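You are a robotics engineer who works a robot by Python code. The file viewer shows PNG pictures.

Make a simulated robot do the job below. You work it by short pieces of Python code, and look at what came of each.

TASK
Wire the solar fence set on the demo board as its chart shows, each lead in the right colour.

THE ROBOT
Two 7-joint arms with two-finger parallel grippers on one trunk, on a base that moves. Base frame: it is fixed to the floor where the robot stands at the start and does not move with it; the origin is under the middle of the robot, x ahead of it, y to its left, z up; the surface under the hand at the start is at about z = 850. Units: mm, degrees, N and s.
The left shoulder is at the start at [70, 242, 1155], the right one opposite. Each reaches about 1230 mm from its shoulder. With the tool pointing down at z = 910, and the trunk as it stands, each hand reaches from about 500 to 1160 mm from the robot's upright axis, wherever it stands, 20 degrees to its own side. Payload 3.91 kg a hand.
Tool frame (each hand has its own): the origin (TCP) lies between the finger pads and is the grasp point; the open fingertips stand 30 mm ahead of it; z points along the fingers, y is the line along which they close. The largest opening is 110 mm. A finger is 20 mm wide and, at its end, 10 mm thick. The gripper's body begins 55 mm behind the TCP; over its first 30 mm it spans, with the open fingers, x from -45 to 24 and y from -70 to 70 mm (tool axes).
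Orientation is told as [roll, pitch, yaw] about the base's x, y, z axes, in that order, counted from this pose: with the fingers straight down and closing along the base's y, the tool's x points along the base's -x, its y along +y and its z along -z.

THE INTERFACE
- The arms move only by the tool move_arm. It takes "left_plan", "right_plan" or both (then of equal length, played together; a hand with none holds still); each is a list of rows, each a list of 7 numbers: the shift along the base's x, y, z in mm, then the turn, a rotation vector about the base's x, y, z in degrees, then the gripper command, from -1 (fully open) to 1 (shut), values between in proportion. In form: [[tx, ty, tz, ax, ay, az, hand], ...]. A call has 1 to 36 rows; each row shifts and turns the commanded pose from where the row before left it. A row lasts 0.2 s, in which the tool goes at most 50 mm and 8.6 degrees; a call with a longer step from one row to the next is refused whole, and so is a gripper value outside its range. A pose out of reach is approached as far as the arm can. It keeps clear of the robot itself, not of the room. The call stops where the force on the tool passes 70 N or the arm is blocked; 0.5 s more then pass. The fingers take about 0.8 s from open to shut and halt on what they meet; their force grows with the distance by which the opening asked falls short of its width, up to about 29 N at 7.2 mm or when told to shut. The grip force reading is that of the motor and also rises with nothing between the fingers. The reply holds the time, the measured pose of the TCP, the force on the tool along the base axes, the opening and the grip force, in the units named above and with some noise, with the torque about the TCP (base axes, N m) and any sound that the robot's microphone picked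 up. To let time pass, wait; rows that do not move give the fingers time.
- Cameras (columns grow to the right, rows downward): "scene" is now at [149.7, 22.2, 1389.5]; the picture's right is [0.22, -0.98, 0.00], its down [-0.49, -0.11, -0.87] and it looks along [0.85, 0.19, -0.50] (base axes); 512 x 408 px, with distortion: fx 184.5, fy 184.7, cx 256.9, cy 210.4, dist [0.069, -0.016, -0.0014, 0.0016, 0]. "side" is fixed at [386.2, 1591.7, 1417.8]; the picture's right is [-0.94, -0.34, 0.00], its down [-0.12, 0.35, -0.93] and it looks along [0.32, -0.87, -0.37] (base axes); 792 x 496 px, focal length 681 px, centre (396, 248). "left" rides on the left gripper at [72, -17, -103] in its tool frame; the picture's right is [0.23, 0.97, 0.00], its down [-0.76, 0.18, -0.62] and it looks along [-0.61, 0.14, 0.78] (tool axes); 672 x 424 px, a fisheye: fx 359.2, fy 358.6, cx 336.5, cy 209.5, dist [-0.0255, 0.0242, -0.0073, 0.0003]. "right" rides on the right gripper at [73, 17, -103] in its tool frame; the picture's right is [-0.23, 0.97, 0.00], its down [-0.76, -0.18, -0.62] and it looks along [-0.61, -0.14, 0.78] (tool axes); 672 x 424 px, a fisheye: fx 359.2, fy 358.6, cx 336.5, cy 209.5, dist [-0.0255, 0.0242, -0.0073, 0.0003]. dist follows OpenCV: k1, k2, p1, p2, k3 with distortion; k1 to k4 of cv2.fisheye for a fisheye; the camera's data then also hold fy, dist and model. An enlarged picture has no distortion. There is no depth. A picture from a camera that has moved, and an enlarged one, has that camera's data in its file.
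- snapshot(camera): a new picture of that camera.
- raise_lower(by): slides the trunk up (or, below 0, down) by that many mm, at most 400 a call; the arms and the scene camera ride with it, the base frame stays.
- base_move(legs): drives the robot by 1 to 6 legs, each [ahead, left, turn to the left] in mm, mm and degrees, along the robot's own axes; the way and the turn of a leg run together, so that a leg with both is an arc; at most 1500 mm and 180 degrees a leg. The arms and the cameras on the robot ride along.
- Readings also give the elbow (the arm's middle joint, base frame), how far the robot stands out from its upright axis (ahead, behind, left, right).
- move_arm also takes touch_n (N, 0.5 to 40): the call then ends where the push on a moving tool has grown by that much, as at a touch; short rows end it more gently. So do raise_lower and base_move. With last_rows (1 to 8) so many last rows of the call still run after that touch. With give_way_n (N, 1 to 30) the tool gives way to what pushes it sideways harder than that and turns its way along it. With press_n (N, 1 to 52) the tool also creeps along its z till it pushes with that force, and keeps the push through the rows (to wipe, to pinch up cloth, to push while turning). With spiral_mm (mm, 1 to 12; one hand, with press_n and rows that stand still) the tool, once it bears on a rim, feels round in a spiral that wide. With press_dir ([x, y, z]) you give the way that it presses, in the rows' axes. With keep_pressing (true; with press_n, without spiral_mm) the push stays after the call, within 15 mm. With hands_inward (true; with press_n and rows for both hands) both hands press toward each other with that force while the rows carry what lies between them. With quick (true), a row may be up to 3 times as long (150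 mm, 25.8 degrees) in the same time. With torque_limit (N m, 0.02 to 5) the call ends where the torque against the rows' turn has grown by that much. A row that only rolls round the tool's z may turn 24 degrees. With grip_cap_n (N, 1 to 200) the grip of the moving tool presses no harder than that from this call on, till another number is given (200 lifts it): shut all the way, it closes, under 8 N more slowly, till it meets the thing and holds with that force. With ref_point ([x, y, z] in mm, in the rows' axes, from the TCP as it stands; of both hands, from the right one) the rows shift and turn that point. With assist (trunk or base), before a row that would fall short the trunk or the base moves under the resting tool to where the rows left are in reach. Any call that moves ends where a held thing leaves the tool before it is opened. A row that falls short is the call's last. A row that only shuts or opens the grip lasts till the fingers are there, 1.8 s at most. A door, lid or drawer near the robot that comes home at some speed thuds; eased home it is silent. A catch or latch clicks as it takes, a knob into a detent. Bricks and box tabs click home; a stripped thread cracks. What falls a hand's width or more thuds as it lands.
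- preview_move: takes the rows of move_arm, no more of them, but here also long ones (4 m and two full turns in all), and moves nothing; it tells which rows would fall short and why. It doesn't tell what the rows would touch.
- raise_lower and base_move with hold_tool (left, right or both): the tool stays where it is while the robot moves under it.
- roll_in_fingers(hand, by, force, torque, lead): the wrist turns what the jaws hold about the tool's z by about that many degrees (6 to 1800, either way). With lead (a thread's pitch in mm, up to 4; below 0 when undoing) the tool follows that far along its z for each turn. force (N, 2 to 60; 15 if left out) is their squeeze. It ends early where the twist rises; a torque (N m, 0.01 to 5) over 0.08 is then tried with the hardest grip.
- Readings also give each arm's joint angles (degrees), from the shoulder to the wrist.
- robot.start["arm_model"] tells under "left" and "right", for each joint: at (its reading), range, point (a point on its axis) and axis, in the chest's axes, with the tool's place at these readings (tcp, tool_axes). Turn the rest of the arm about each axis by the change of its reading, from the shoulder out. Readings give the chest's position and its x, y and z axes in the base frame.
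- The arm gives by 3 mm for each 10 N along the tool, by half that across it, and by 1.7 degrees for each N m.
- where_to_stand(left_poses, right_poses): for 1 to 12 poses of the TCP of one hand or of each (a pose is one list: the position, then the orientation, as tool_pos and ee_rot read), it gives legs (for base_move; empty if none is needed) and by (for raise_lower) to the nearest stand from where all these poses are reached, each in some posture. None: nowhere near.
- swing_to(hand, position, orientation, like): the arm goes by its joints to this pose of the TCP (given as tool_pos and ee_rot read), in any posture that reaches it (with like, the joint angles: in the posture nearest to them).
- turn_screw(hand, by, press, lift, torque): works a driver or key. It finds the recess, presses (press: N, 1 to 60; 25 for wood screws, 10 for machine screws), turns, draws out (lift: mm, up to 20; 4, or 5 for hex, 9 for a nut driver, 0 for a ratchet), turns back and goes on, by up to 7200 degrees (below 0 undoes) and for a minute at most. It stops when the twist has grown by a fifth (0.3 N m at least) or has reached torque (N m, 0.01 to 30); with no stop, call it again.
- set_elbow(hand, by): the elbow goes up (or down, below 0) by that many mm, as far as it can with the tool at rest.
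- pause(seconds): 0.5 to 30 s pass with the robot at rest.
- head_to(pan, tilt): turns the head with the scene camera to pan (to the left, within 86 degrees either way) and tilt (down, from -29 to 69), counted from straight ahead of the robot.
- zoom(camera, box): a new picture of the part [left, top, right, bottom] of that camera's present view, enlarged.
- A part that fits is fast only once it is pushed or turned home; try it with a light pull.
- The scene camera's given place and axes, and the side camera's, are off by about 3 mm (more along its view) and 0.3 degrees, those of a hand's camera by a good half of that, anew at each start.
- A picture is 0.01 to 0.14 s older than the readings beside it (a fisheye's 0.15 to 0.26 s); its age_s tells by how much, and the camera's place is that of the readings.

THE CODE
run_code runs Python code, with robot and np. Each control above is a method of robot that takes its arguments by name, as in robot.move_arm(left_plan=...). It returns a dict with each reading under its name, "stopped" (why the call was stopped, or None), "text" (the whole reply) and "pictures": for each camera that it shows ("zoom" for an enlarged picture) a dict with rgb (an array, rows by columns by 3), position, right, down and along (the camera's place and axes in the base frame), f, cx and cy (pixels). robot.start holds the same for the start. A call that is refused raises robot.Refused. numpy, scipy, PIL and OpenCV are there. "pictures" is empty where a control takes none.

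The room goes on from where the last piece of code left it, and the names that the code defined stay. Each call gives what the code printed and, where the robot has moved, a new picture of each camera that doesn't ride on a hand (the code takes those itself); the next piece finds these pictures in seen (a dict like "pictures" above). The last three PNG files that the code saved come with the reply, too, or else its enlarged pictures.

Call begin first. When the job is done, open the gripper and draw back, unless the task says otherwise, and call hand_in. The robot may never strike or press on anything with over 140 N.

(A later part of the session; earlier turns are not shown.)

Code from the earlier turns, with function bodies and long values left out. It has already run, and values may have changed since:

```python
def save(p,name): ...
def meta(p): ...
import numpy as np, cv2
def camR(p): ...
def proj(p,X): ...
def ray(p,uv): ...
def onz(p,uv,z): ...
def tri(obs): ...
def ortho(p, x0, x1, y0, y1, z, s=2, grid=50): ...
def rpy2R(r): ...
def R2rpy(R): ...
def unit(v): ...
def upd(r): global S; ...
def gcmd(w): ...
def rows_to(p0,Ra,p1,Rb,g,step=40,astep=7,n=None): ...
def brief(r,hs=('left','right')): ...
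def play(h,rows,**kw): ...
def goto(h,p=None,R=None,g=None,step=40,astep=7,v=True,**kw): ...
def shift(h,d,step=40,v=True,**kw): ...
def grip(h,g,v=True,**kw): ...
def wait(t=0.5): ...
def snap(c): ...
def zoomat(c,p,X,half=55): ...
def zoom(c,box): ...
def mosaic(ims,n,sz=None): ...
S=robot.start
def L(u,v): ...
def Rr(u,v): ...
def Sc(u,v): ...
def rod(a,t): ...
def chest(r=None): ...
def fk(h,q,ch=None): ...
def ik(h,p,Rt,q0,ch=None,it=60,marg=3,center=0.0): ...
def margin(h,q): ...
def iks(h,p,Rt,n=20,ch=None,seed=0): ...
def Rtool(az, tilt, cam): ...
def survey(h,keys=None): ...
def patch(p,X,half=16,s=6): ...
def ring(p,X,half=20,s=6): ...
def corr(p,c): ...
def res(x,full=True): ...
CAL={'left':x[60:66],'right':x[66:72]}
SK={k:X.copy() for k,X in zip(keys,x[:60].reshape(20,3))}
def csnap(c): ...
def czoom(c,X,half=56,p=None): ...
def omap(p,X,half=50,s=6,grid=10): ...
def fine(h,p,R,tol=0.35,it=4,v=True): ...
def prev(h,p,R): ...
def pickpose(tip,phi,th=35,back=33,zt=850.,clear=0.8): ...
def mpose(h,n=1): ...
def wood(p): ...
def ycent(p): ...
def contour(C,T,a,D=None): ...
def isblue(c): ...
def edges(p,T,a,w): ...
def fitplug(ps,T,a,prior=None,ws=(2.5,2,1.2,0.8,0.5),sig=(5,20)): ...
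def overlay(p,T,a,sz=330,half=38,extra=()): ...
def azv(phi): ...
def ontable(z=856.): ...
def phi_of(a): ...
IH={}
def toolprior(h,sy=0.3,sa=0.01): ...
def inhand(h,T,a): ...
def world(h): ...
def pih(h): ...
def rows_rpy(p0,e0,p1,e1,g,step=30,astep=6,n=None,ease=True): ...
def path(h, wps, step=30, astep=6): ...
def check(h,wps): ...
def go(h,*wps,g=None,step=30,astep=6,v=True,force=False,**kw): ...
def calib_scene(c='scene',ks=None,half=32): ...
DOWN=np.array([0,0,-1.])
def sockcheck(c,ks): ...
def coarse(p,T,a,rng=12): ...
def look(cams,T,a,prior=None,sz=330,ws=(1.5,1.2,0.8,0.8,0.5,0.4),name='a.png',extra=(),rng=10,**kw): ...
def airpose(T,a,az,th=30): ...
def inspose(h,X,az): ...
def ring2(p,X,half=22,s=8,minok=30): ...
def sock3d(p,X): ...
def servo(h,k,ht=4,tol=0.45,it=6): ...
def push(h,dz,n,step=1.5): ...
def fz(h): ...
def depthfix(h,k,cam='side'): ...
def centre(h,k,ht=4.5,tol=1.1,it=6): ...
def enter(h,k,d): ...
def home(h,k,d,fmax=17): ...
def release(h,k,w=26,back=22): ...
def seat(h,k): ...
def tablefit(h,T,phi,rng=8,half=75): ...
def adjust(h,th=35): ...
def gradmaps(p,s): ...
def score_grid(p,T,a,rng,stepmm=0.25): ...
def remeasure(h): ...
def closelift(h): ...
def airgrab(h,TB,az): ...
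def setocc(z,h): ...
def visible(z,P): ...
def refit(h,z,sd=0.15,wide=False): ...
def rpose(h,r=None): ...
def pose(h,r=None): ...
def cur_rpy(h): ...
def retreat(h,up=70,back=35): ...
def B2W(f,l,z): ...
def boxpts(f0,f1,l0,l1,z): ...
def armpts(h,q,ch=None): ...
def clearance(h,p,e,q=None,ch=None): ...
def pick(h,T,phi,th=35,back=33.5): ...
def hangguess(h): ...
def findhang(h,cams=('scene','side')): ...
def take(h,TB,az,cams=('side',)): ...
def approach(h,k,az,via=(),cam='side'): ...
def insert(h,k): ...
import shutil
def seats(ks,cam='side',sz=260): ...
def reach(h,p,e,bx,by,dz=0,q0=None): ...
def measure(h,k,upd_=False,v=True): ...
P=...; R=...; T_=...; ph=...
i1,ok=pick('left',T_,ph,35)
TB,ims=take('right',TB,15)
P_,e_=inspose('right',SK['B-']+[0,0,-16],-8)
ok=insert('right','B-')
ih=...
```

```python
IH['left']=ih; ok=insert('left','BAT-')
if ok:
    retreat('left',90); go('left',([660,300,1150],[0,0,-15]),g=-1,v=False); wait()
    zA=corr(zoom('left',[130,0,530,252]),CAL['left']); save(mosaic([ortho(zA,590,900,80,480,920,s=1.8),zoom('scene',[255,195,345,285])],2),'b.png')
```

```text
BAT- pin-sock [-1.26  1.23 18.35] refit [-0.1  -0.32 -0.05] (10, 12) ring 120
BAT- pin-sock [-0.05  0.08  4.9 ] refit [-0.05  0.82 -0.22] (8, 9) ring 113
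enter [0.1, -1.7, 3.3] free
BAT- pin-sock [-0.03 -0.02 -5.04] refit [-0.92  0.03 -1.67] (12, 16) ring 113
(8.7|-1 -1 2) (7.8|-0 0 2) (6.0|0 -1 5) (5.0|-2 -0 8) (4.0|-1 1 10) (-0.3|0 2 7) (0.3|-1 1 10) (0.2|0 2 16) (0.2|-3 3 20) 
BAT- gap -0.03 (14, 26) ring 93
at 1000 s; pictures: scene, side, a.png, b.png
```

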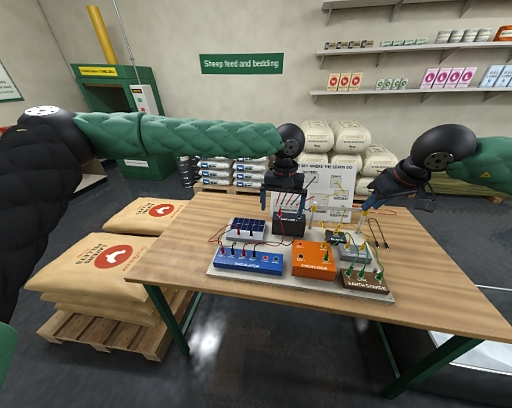

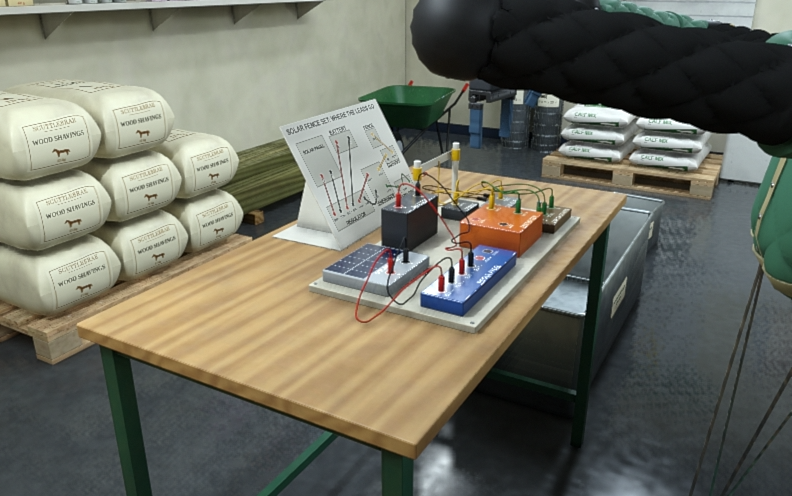

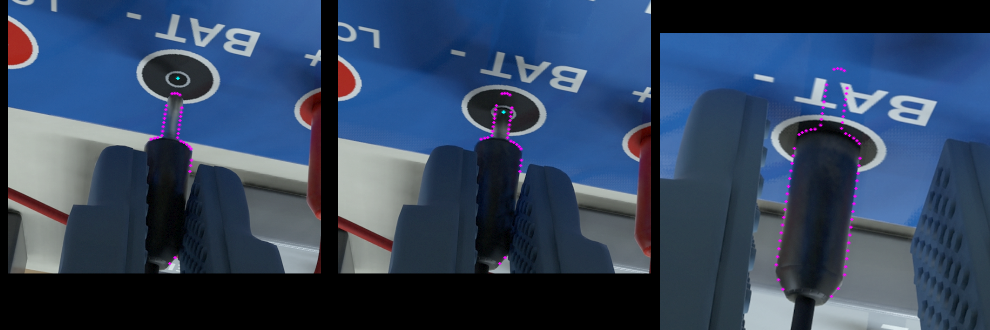

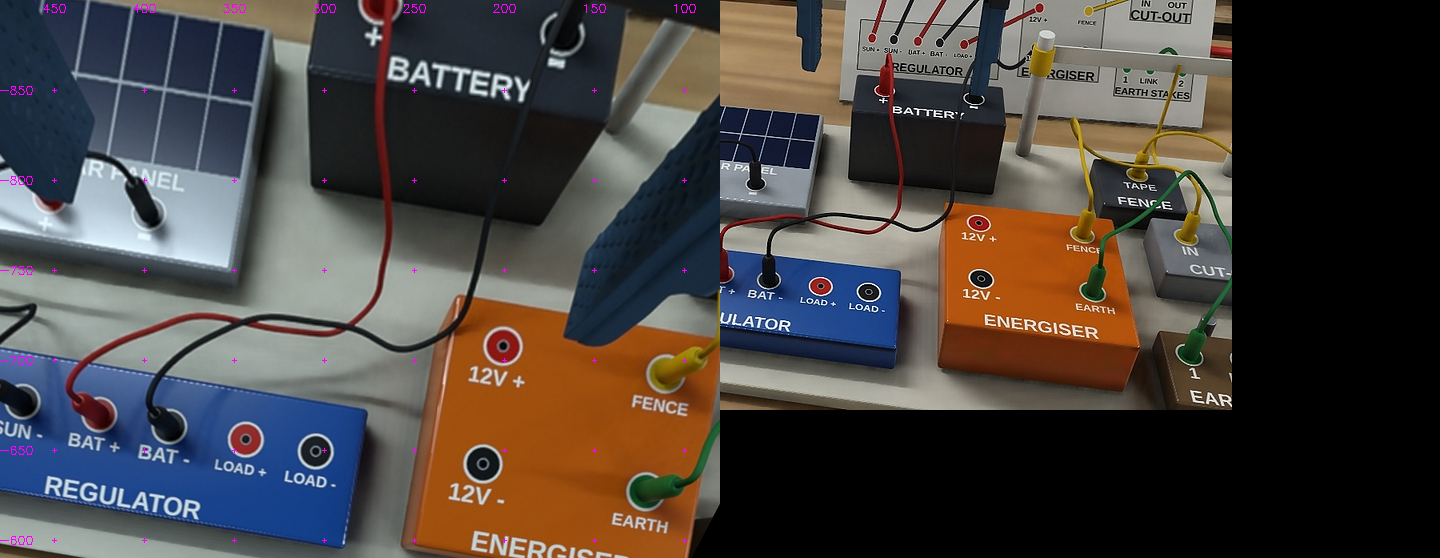

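```python
go('left',([560,600,1220],[0,-20,-30]),v=False)
r=upd(robot.base_move(legs=[[0,-470,0]])); print(r['robot x, y, heading'],r['stopped'])
go('right',([960,-260,1130],[0,15,-90]),g=-1); wait()
pA=csnap('right'); zA=corr(zoom('right',[130,0,560,260]),CAL['right'])
save(ortho(zA,880,1130,-420,-80,856,s=2),'a.png')
```

```text
[10.7, -77.3, -0.8] None
right pos [ 960.9 -259.5 1131.2] rot [  0.   15.1 -90.2] F [-0.3  0.3  0.3] w 109.7 gf 0.0 q [87, 33, -77, 74, -84, 90, -49]
  > right joints allow a turn about the tool's z of: [220.0, -120.0]
at 1013 s; pictures: scene, side, a.png
```

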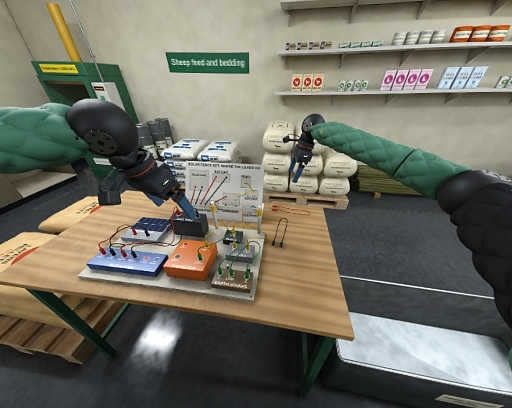

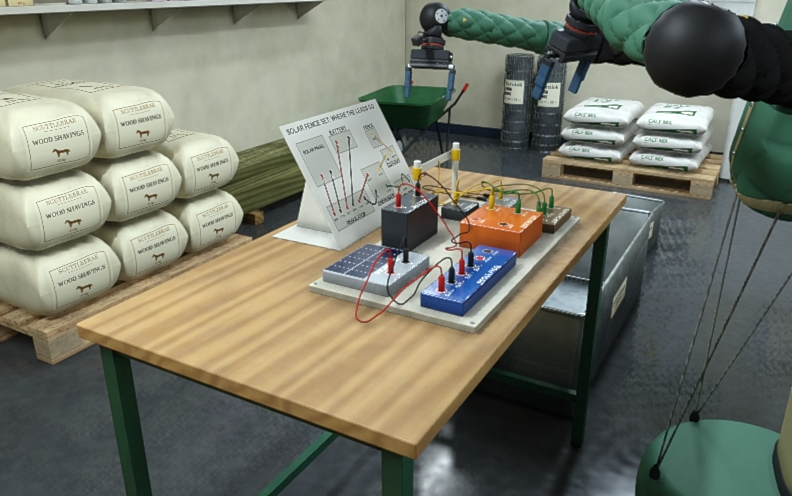

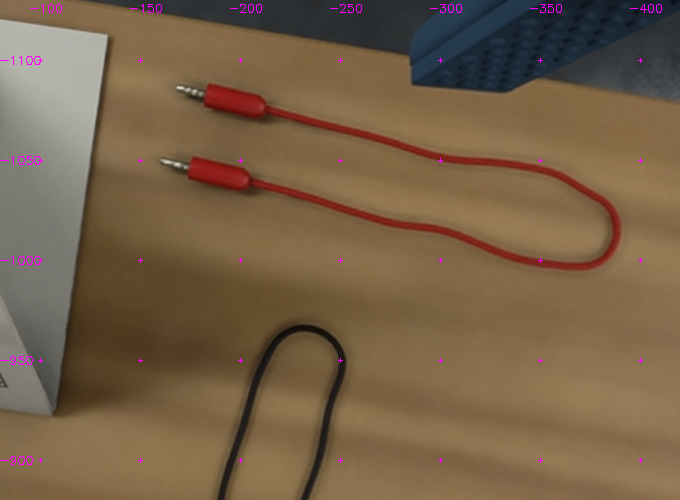

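```python
T_,ph,im=tablefit('right',[1050,-160],77,half=60)
P,R=pickpose(T_,ph,35,33.5); clearance('right',P,R2rpy(R)); clearance('right',P+[0,-40,150],R2rpy(R))
go('right',(P+[-10,-45,150],R2rpy(R)),g=gcmd(25),v=False)
go('right',(P+[0,-5,40],None),step=15,v=False)
i1,ok=pick('right',T_,ph,35); ims=[i1]
if ok:
    ims.append(closelift('right'))
    go('right',([960,-270,1060],[0,40,-85]),([880,-290,1260],[0,0,-40]),([780,-280,1470],[0,-35,10]),v=False); wait(1)
save(np.hstack(ims),'a.png')
```

```text
table plug [1050.31 -159.85  856.2 ] 76.7 (55, 55)
right [ 62.  25. -62.  53. -69.  59. -70.] miss 0.0 0.0 {}
right [ 69.  30. -61.  61. -68.  64. -61.] miss 0.0 0.0 {}
table plug [1050.14 -160.65  856.2 ] 76.7 (61, 65)
down at [1038.98 -212.64  876.61] planned [1038.14 -211.6   876.2 ] [-0.3, 0.0, 0.2] True
table plug [1051.   -160.66  856.2 ] 76.9 (64, 66)
right in hand tip [14.01 -0.15 55.37] theta 35.1 side -0.0
width 10.7 25.0
right in hand tip [14.02 -0.37 55.38] theta 35.2 side 0.2
(32, 33)
at 1036 s; pictures: scene, side, a.png
```

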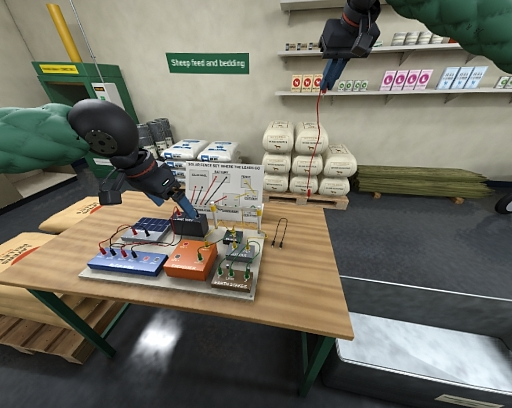

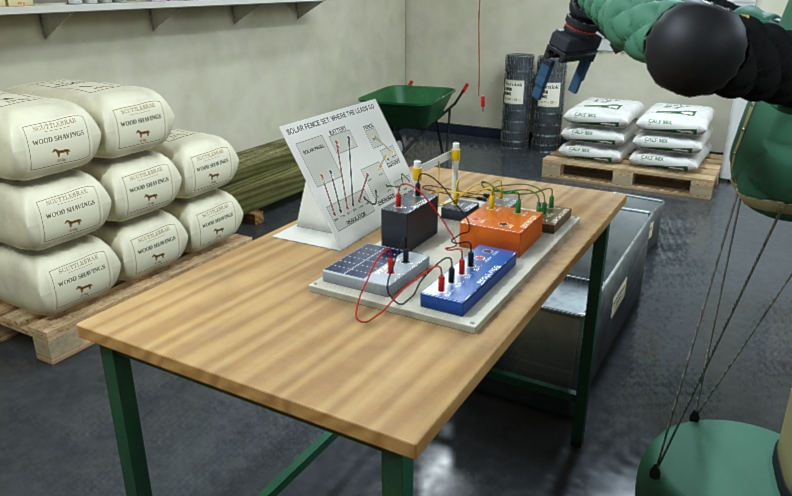

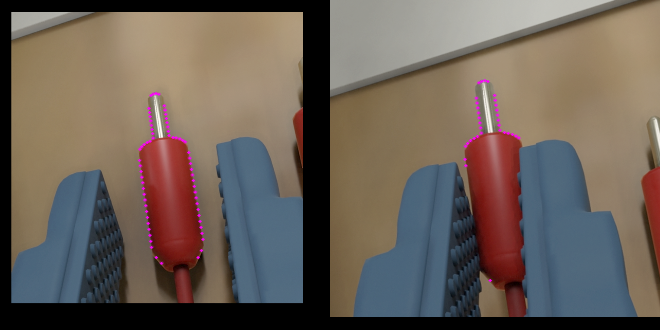

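```python
go('right',([680,-170,1490],[0,-35,20]),v=False)
r=upd(robot.base_move(legs=[[-50,340,0]])); print(r['robot x, y, heading'],r['stopped']); brief(r)
go('right',([630,220,1490],[0,-35,20]),v=False); wait(6)
TB,ims=findhang('right')
TB,im2=take('left',TB,-20)
ims+=[airgrab('left',TB,-20)]; save(np.hstack(ims),'a.png')
```

```text
[-40.2, 254.3, -0.5] None
left pos [ 510.1  466.8 1218.9] rot [ -0.2 -19.8 -29.8] F [ 0.  -0.6  0.3] w 109.8 gf 0.0 q [109, 65, -89, 139, 94, -82, 46]
right pos [ 634.1  164.6 1489.2] rot [  0.4 -35.   19.9] F [ 0.2 -0.3  0.2] w 10.7 gf 25.1 q [114, 41, -71, 112, -88, 93, -126]
tri miss [0. 0.]
fit [ 676.61  237.27 1085.99] [ 0.01  0.   -1.  ] (110, 128)
guess off [ 3.85 -0.75  1.3 ]
tri miss [0.12 0.12]
fit [ 676.49  237.91 1086.76] [ 0.02 -0.02 -1.  ] (103, 126)
open [14.26  0.01 52.34] (61, 66)
width 10.6 28.6
left in hand tip [14.26  0.74 52.26] theta 30.2 side 0.9
(27, 29)
at 1060 s; pictures: scene, side, a.png
```

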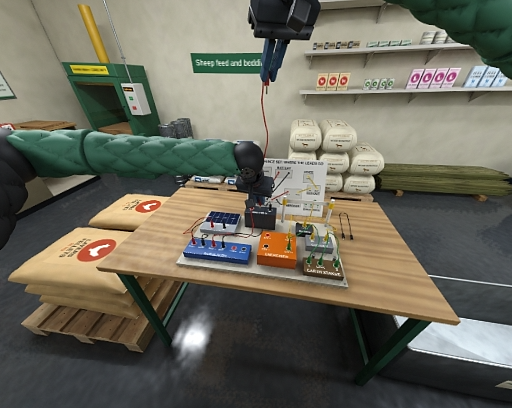

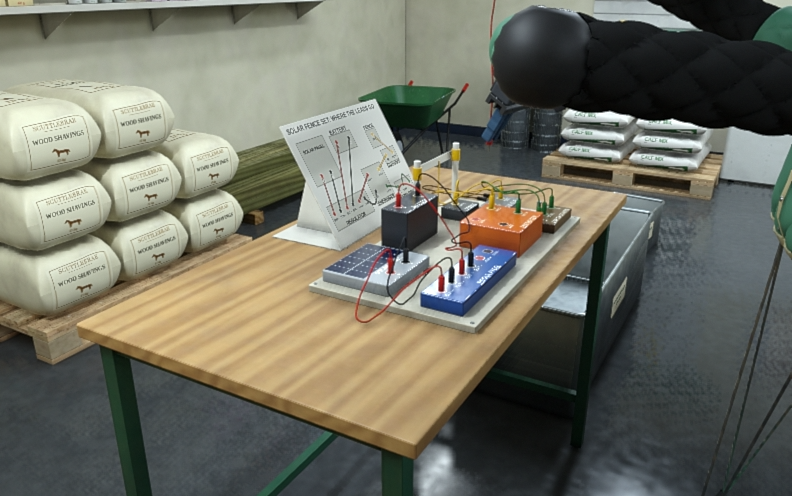

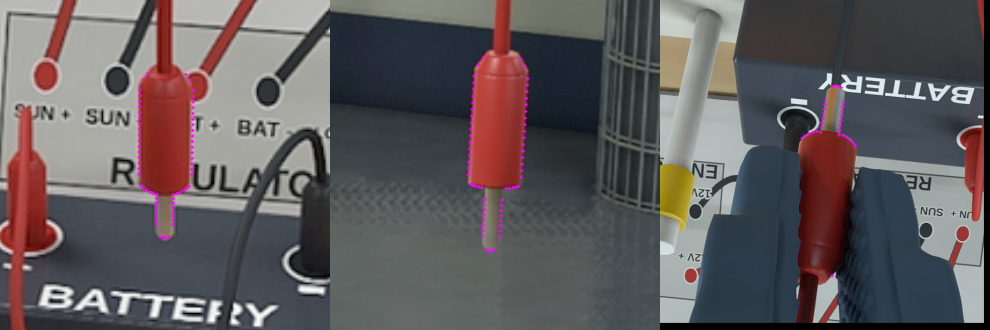

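```python
go('right',([660,90,1380],[0,-35,15]),([670,80,1300],None),v=False)
go('left',([690,340,1170],[0,-30,-25]),v=False)
go('right',([670,130,1160],[0,-35,5]),v=False)
go('left',([720,430,1170],None),v=False)
P_,e_=inspose('right',SK['12V+']+[0,0,-16],-5); clearance('right',P_,e_)
ih=approach('right','12V+',-5,[(-10,-5,70)])
save(snap('right'),'b.png')
```

```text
right [  80.   35.  -95.  118. -137.   85.  -88.] miss 0.0 0.0 {'energ': (68, 'body')}
right in hand tip [14.16 -0.33 55.49] theta 35.5 side 0.3
(30, 33)
12V+ pin-sock [ 1.91  1.62 18.1 ] refit [-0.02 -0.03 -0.11] (32, 33) ring 120
depthfix miss [0.2 0.2] change [-2.12  0.45  1.33] [-0.01 -0.   -1.  ] (63, 68) ring
(array([15.23, -0.12, 53.24]), array([0.59, 0.  , 0.81]))
at 1075 s; pictures: scene, side, a.png, b.png
```

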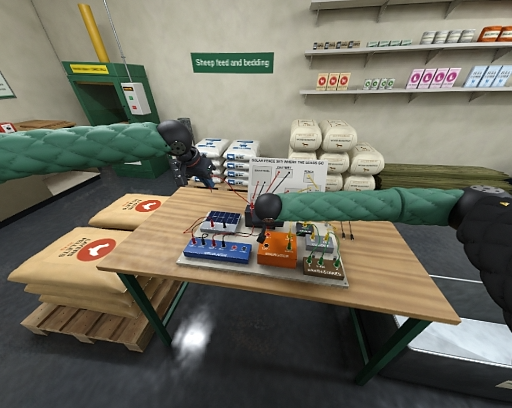

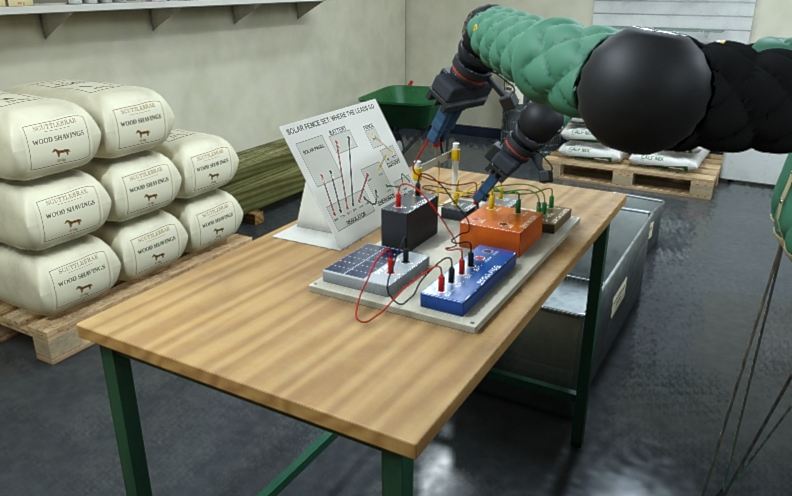

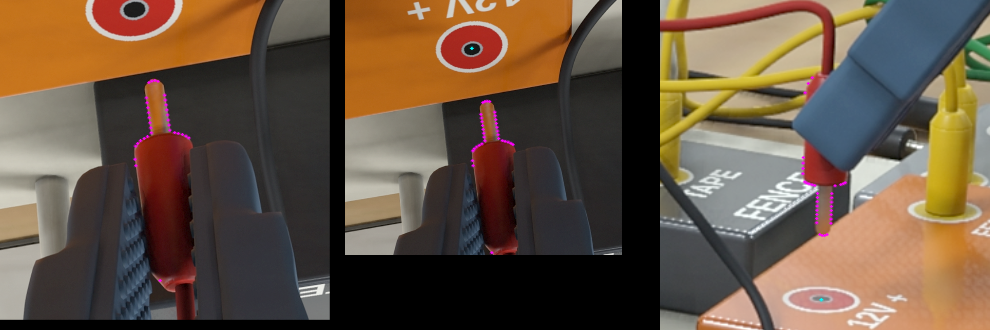

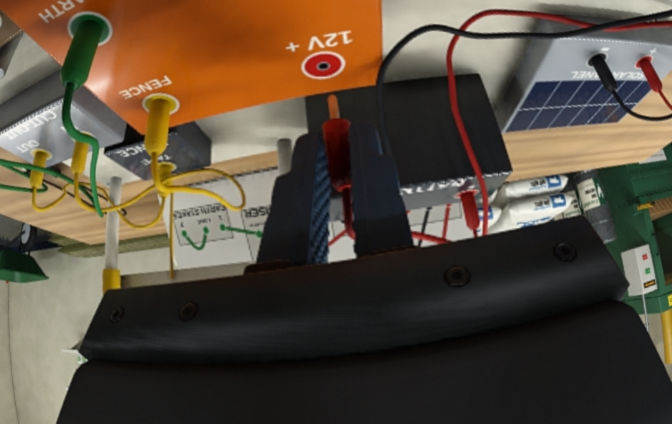

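```python
IH['right']=ih; ok=insert('right','12V+')
if ok:
    shutil.copy('a.png','b.png')
    retreat('right',90,30); go('right',([580,-20,1180],[0,-25,15]),v=False)
    go('left',([690,380,1080],[0,-30,-10]),step=20,v=False)
    ih=approach('left','LOAD+',-10,[(0,0,60)])
    save(mosaic([snap('left'),zoom('side',[370,170,550,300])],2),'c.png')
```

```text
12V+ pin-sock [-0.19  2.04 19.45] refit [ 0.04 -0.04  0.02] (32, 32) ring 120
12V+ pin-sock [-0.63 -1.76  4.02] refit [ 0.03 -0.    0.04] (31, 32) ring 112
12V+ pin-sock [-0.31 -0.87  4.  ] refit [0.08 0.02 0.  ] (31, 32) ring 113
enter [-0.3, 1.6, -0.9] touch
12V+ pin-sock [-0.02  0.06 -3.62] refit [0.07 0.05 0.12] (24, 26) ring 113
(11.9|1 1 1) (10.3|0 -0 3) (7.7|-0 1 2) (5.7|-0 0 5) (5.9|0 1 9) (3.8|0 -1 10) (1.7|0 0 8) (-0.1|0 -0 10) (-0.2|1 -2 16) (-0.3|0 -1 19) 
12V+ gap 0.05 (35, 46) ring 93
left in hand tip [14.28  0.24 52.38] theta 30.0 side -0.1
(15, 16)
LOAD+ pin-sock [ 0.67 -0.12 17.73] refit [ 0.03 -0.03 -0.  ] (15, 16) ring 120
depthfix miss [0.08 0.08] change [-0.52  0.04  0.53] [ 0.01 -0.01 -1.  ] (35, 37) ring
(array([14.44,  0.16, 51.68]), array([0.49, 0.  , 0.87]))
at 1105 s; pictures: scene, side, b.png, a.png, c.png
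```

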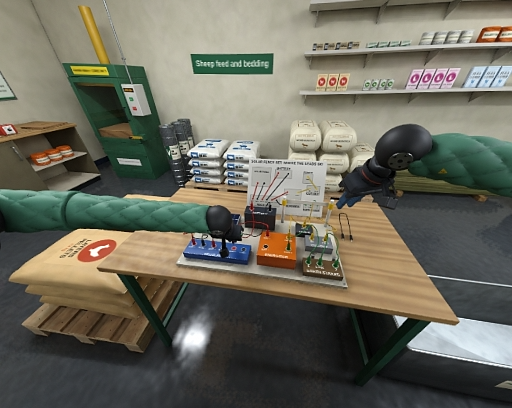

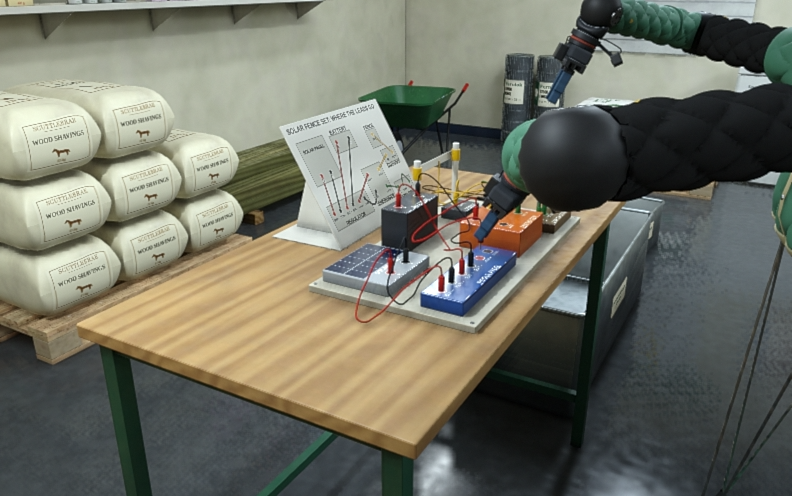

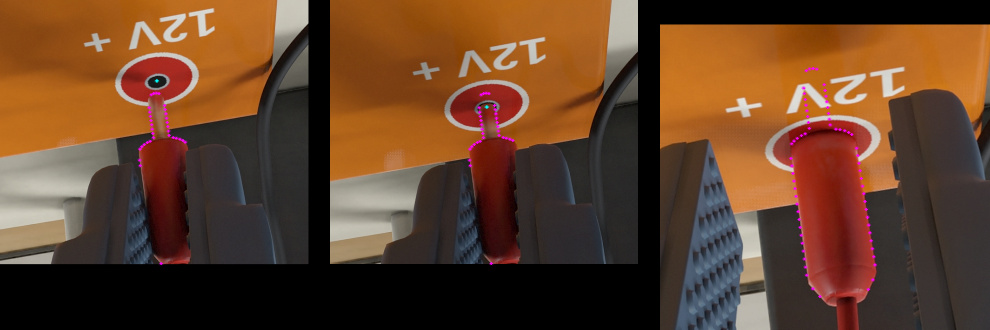

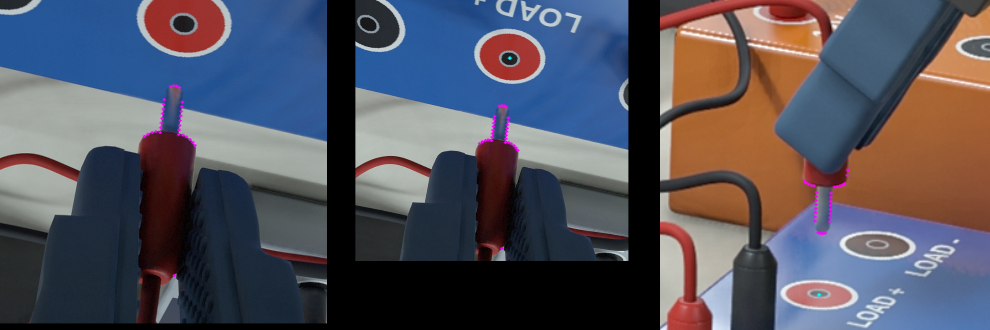

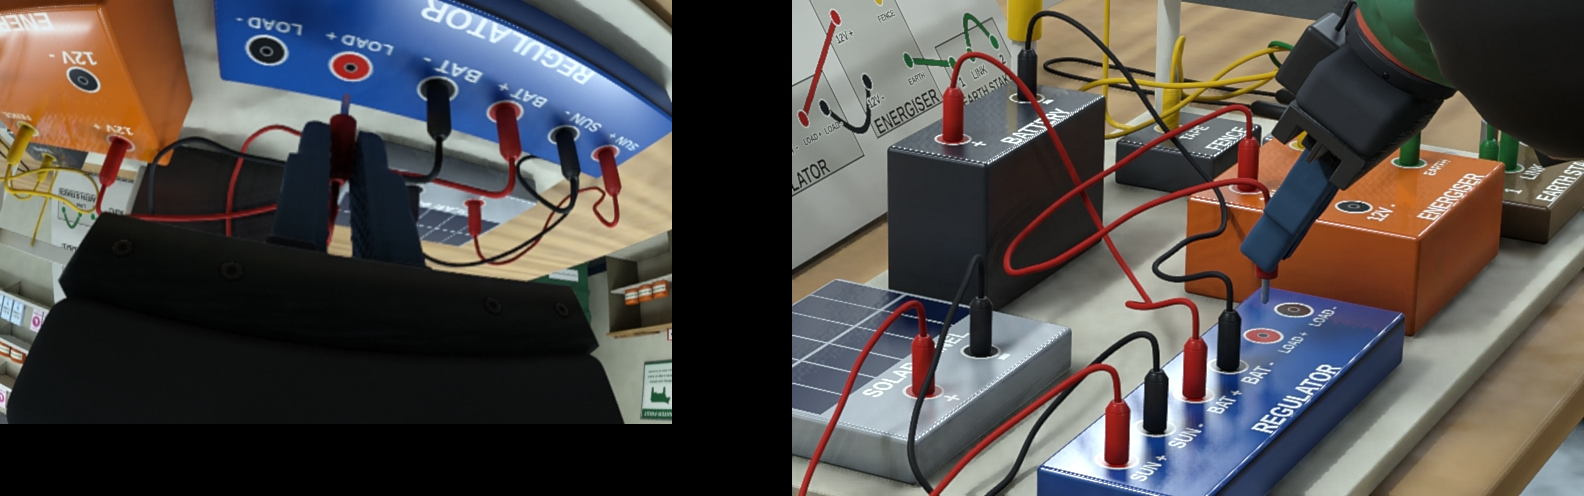

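```python
IH['left']=ih; ok=insert('left','LOAD+')
if ok:
    retreat('left',90); go('left',([520,560,1220],[0,-20,-30]),v=False)
    r=upd(robot.base_move(legs=[[40,-370,0]])); print(r['robot x, y, heading'],r['stopped'])
    go('right',([720,-230,1100],[0,5,-15]),g=-1); wait()
    T_,ph,im=tablefit('right',[734,-188],165,half=60); save(im,'b.png')
    P,R=pickpose(T_,ph,42,34); clearance('right',P,R2rpy(R)); print(check('right',[(P+[0,-10,130],R2rpy(R)),(P,None)]))
```

```text
LOAD+ pin-sock [ 0.12 -0.08 18.24] refit [-0.   -0.01 -0.04] (15, 16) ring 120
LOAD+ pin-sock [ 0.27 -0.24  4.75] refit [ 0.02  0.02 -0.02] (20, 21) ring 113
enter [-0.7, 0.3, 3.0] free
LOAD+ pin-sock [ 0.06 -0.03 -5.12] refit [-0.01  0.02  0.03] (19, 22) ring 105
(9.4|-2 1 3) (8.0|0 -1 4) (5.9|0 -0 6) (4.2|-0 0 9) (4.6|-0 0 11) (2.6|0 -0 8) (2.3|0 -0 10) (2.2|1 1 16) (2.2|-0 0 21) 
LOAD+ gap -0.01 (37, 46) ring 93
[0.8, -111.3, -0.5] None
right pos [ 720.7 -232.8 1101.1] rot [  0.2   4.8 -15. ] F [0.  0.1 0.2] w 109.8 gf 0.0 q [90, 40, -85, 108, -84, 95, -98]
  > right joints allow a turn about the tool's z of: [270.0, -70.0]
table plug [ 735.1  -187.51  856.2 ] 162.0 (31, 38)
right [  72.   26.  -87.   70.  -61.  103. -116.] miss 0.0 0.0 {'fence': (46, 'body')}
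every row is in reach
at 1132 s; pictures: scene, side, a.png, b.png
```

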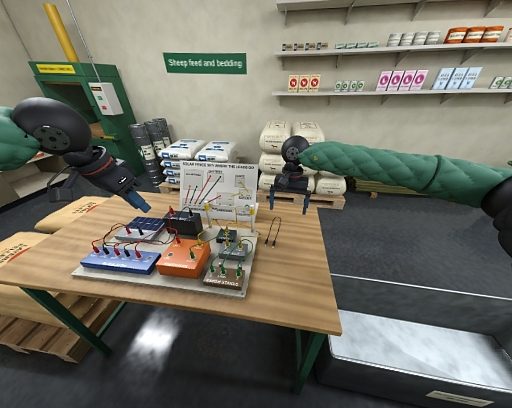

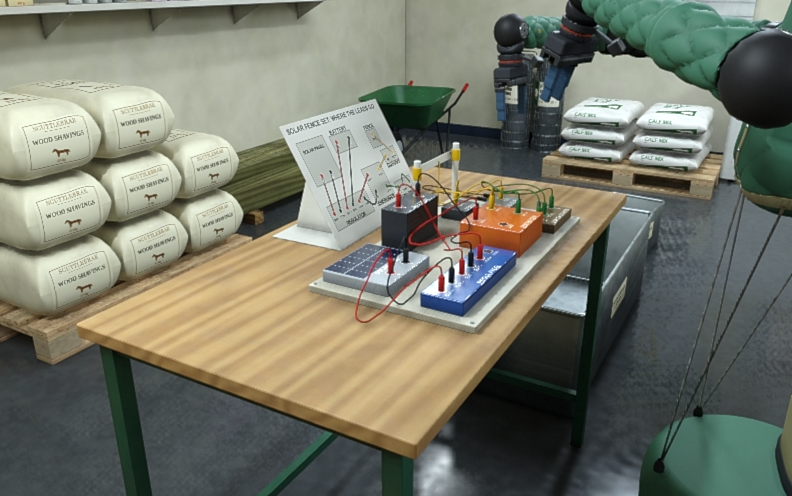

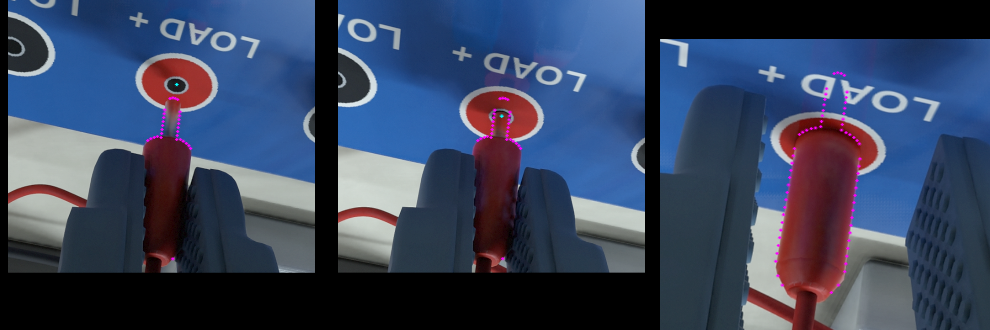

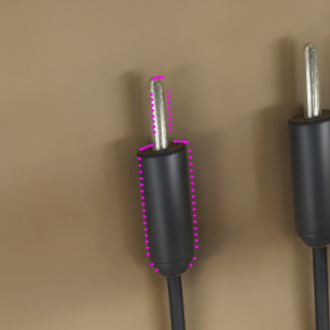

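```python
ph=164.5; P,R=pickpose(T_,ph,40,34); clearance('right',P,R2rpy(R))
go('right',(P+[0,-25,150],R2rpy(R)),g=gcmd(25),v=False)
go('right',(P+[0,0,40],None),step=15,v=False)
i1,ok=pick('right',T_,ph,40,34); ims=[i1]
if ok:
    ims.append(closelift('right'))
    go('right',([760,-260,1080],[0,30,-15]),([750,-270,1280],[0,-5,0]),([730,-260,1470],[0,-40,15]),v=False); wait(1)
save(np.hstack(ims),'a.png')
```

```text
right [  72.   25.  -87.   68.  -60.  105. -119.] miss 0.0 0.0 {'chart': (65, 'body'), 'fence': (43, 'body')}
table plug [ 734.45 -188.28  856.2 ] 162.1 (46, 55)
down at [ 781.9  -203.31  878.02] planned [ 782.54 -203.84  877.74] [-0.3, -0.5, 0.4] True
table plug [ 734.46 -187.4   856.2 ] 162.7 (46, 55)
right in hand tip [15.22  2.58 52.36] theta 39.8 side 1.8
width 10.7 29.1
right in hand tip [15.13 -0.3  52.06] theta 40.0 side 0.1
(23, 23)
at 1153 s; pictures: scene, side, a.png
```

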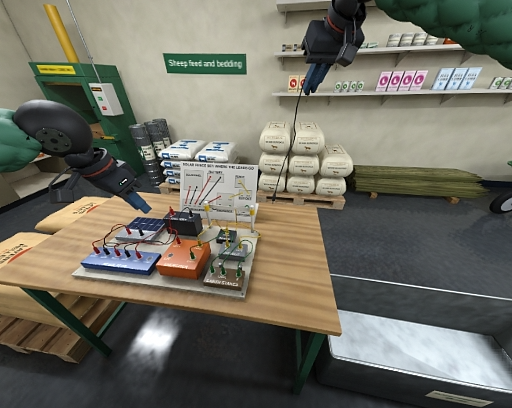

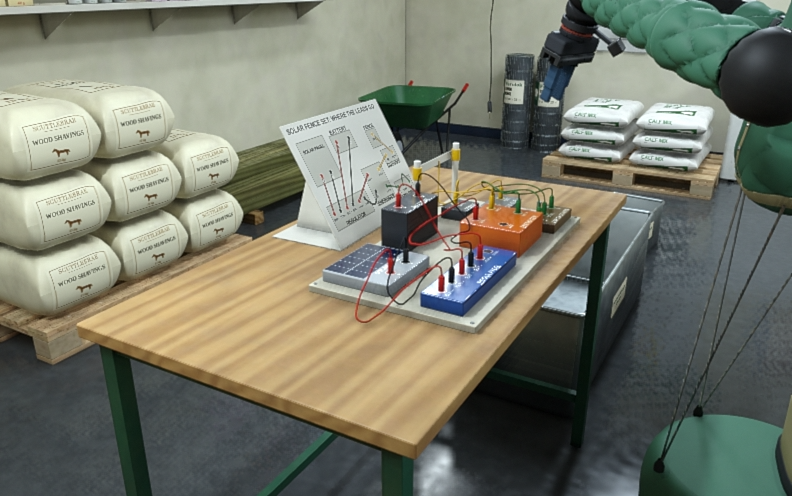

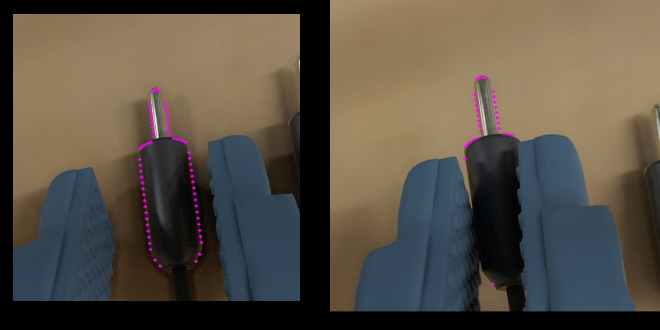

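```python
go('right',([680,-190,1490],[0,-40,20]),v=False)
r=upd(robot.base_move(legs=[[-70,360,0]])); print(r['robot x, y, heading'],r['stopped'])
go('right',([600,230,1490],[0,-40,20]),v=False); wait(6)
TB,ims=findhang('right')
TB,im2=take('left',TB,-20)
ims+=[airgrab('left',TB,-20)]; save(np.hstack(ims),'b.png')
```

```text
[-68.2, 247.8, -0.5] None
tri miss [9.79 9.79]
fit [ 635.87  241.19 1106.02] [ 0.02 -0.02 -1.  ] (43, 49)
guess off [-7.35 -4.19 18.09]
tri miss [10.48 10.48]
fit [ 635.67  243.21 1106.89] [ 0.03 -0.05 -1.  ] (36, 52)
open [20.07 -0.44 55.84] (27, 39)
width 0.0 22.5
left in hand tip [14.82  0.11 53.37] theta 30.1 side 0.1
(19, 25)
at 1179 s; pictures: scene, side, b.png
```

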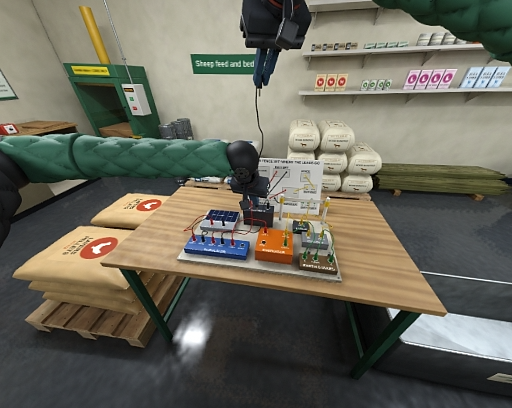

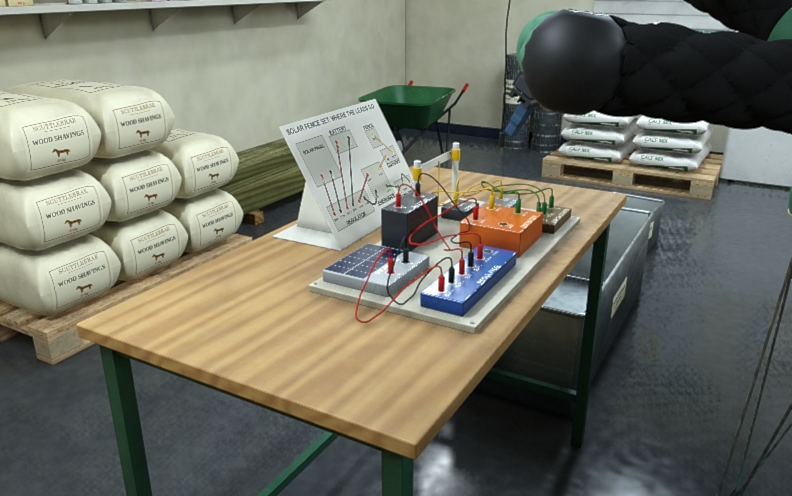

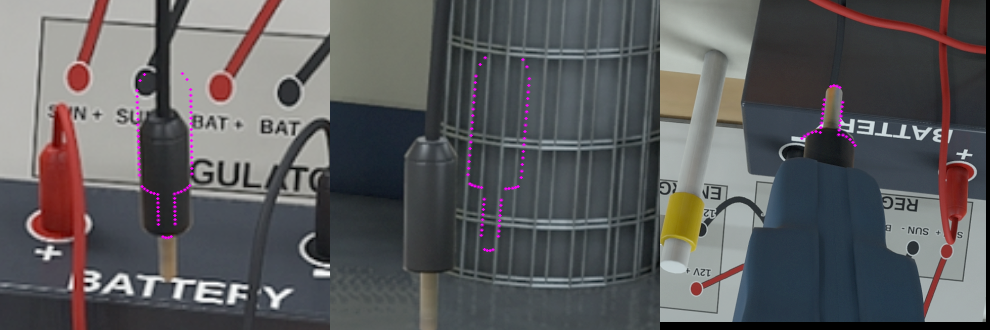

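```python
shift('left',-azv(-20)*30+[0,0,-15],step=10,v=False); grip('left',gcmd(44),v=False); wait(3)
TB,aB,zs=look(['left','side'],np.array([652,243,1086.]),DOWN,rng=8)
```

```text
tri miss [0.42 0.42]
fit [ 648.72  241.89 1085.12] [-0.03 -0.03 -1.  ] (100, 114)
at 1185 s; pictures: scene, side, a.png
```

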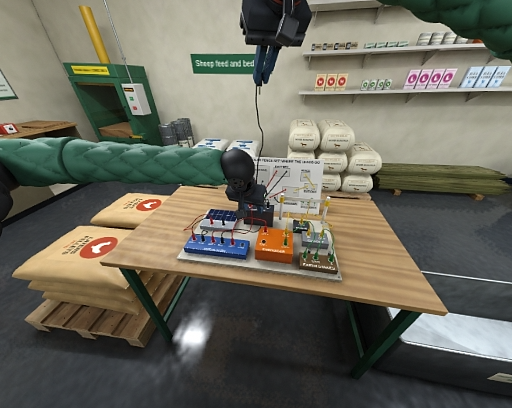

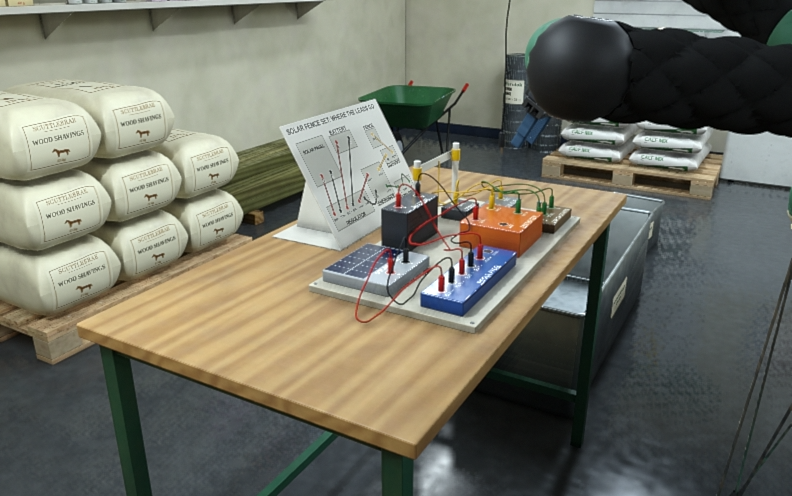

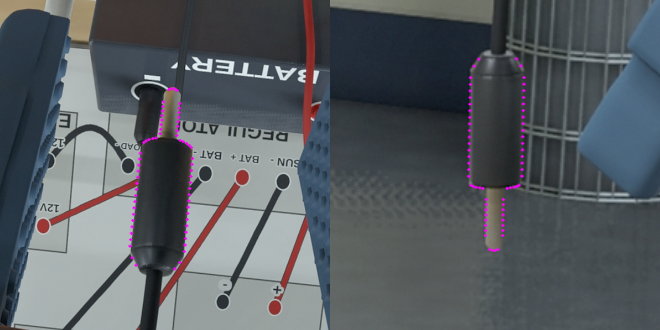

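```python
save(airgrab('left',TB,-20),'b.png')
if 9.5<S['left_grip_width']<12:
    go('right',([640,100,1380],[0,-40,15]),([660,90,1280],None),v=False)
    go('left',([640,300,1090],[0,-30,-12]),v=False)
    go('right',([680,100,1130],[0,-40,10]),v=False)
    P_,e_=inspose('left',SK['LOAD-']+[0,0,-16],-10); clearance('left',P_,e_)
    ih=approach('left','LOAD-',-10,[(-3,0,60)])
    save(snap('left'),'c.png')
```

```text
open [13.62  0.92 53.34] (53, 61)
width 10.4 27.3
left in hand tip [13.42  0.24 53.24] theta 30.1 side 0.1
(24, 27)
left [  85.   40. -103.  120.   48.  -70.   81.] miss 0.0 0.0 {'energ': (45, 'body')}
left in hand tip [ 9.67 -2.76 51.84] theta 30.2 side -0.2
(17, 23)
LOAD- pin-sock [ 2.96 -3.33 20.83] refit [-0.06 -0.7  -0.01] (19, 23) ring 120
depthfix miss [2.57 2.57] change [-2.15  0.65 -3.53] [ 0.   -0.04 -1.  ] (40, 44) ring
(array([13.37, -2.47, 53.77]), array([ 0.5 , -0.03,  0.87]))
at 1203 s; pictures: scene, side, b.png, a.png, c.png
```

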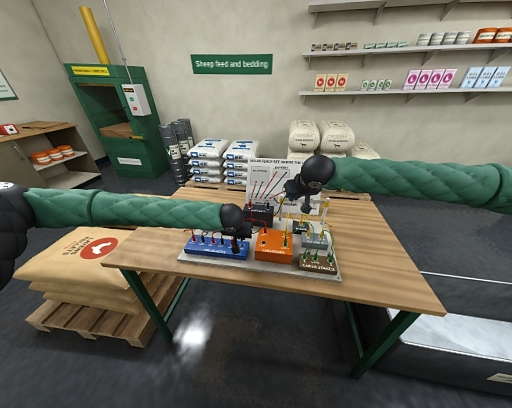

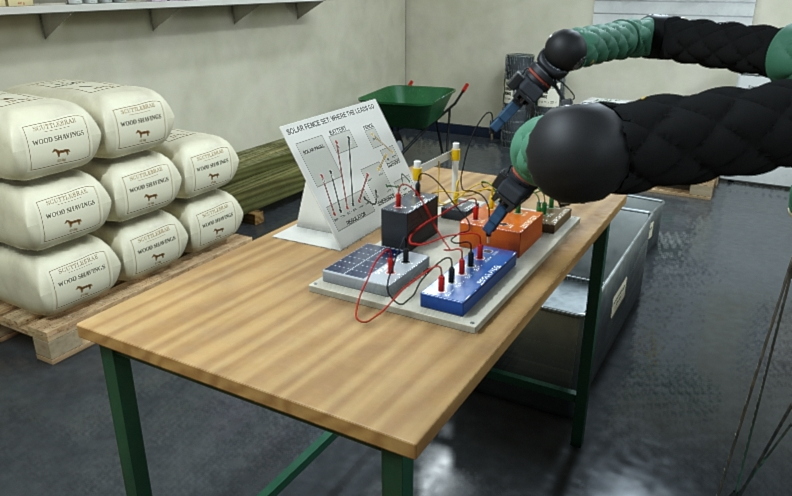

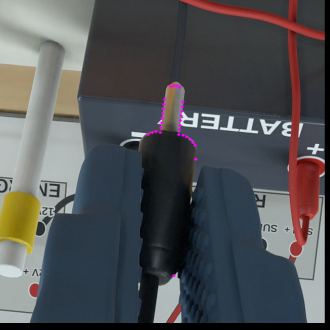

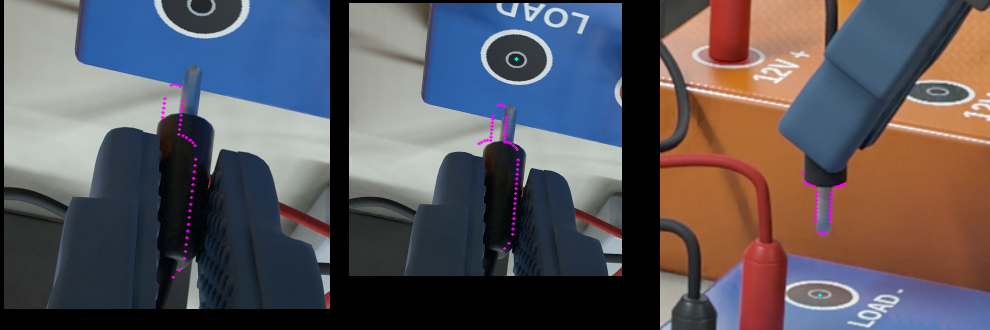

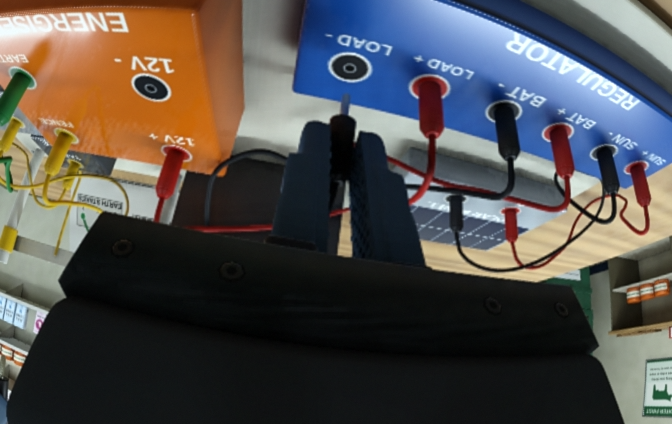

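```python
isblue_old=isblue
def isblue(c): return np.zeros(c.shape[:-1],bool)
IH['left']=(np.array([13.42,0.24,53.24]),np.array([np.sin(np.radians(30.1)),0,np.cos(np.radians(30.1))]))
ih,im=depthfix('left','LOAD-'); print(ih); save(im,'a.png')
```

```text
LOAD- pin-sock [ 0.79  0.16 17.52] refit [-0.13  0.09 -0.23] (25, 28) ring 120
depthfix miss [0.08 0.08] change [-0.92  0.07  0.37] [-0.02  0.   -1.  ] (58, 61) ring
(array([14.27,  0.22, 52.59]), array([0.52, 0.  , 0.85]))
at 1203 s; pictures: scene, side, a.png
```

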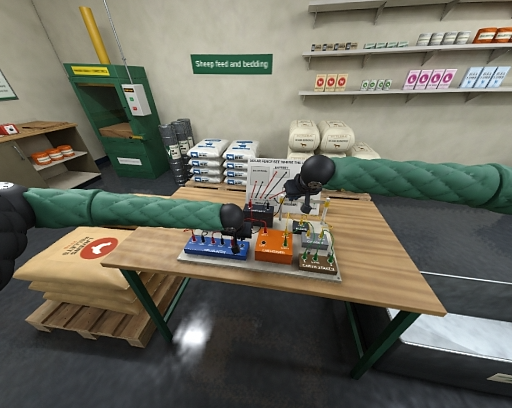

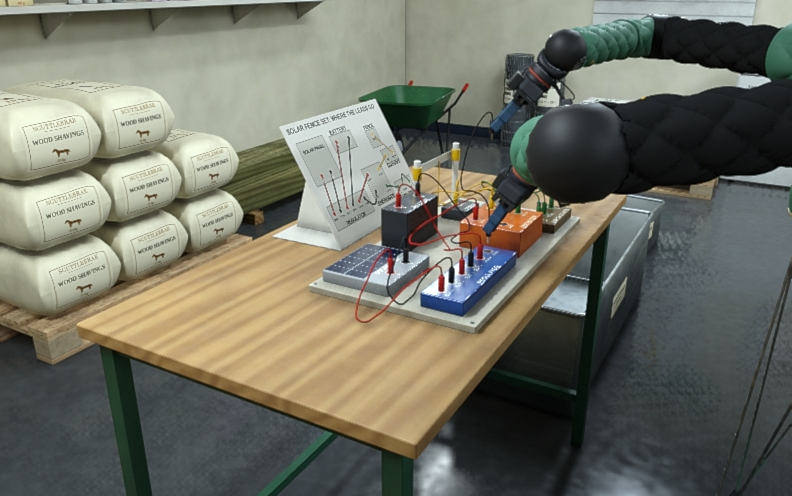

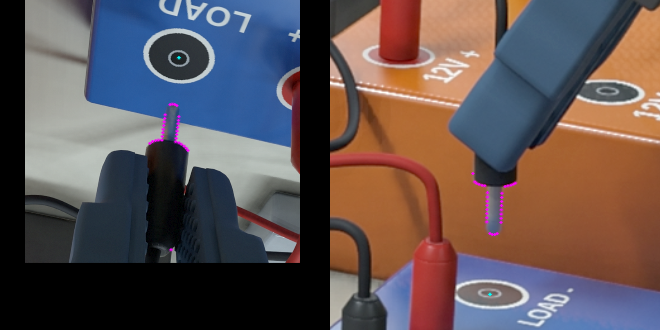

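```python
IH['left']=ih; ok=insert('left','LOAD-')
if ok:
    shutil.copy('a.png','b.png')
    retreat('left',90); go('left',([520,580,1200],[0,-20,-30]),v=False)
    P_,e_=inspose('right',SK['12V-']+[0,0,-16],-8); clearance('right',P_,e_)
    ih=approach('right','12V-',-8,[(10,-20,90)])
    save(mosaic([snap('right'),zoom('side',[390,160,570,290])],2),'c.png')
```

```text
LOAD- pin-sock [-0.1   0.21 17.81] refit [-0.01 -0.01 -0.05] (30, 30) ring 120
LOAD- pin-sock [-0.23  0.26  4.54] refit [0.01 0.01 0.01] (28, 28) ring 113
enter [-0.8, 0.6, 3.0] free
LOAD- pin-sock [ 0.07  0.   -5.05] refit [ 0.   -0.03  0.08] (18, 20) ring 109
(8.5|0 -0 3) (8.3|1 1 4) (5.5|2 1 5) (5.5|-1 1 7) (0.7|-2 1 8) (1.1|-1 0 8) (1.0|0 1 12) (0.9|1 1 16) (0.9|0 2 20) 
LOAD- gap 1.01 (42, 50) ring 93
right [  80.   33.  -98.  122. -144.   90.  -79.] miss 0.0 0.0 {'energ': (65, 'body')}
right in hand tip [15.16 -0.3  52.09] theta 40.2 side 0.2
(25, 25)
12V- pin-sock [ 1.71 -2.26 16.96] refit [-0.05 -0.03 -0.07] (24, 26) ring 120
depthfix miss [0.15 0.15] change [-1.36  0.38  0.69] [ 0. -0. -1.] (53, 57) ring
(array([15.87, -0.16, 50.68]), array([ 0.64, -0.  ,  0.76]))
at 1229 s; pictures: scene, side, b.png, a.png, c.png
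```

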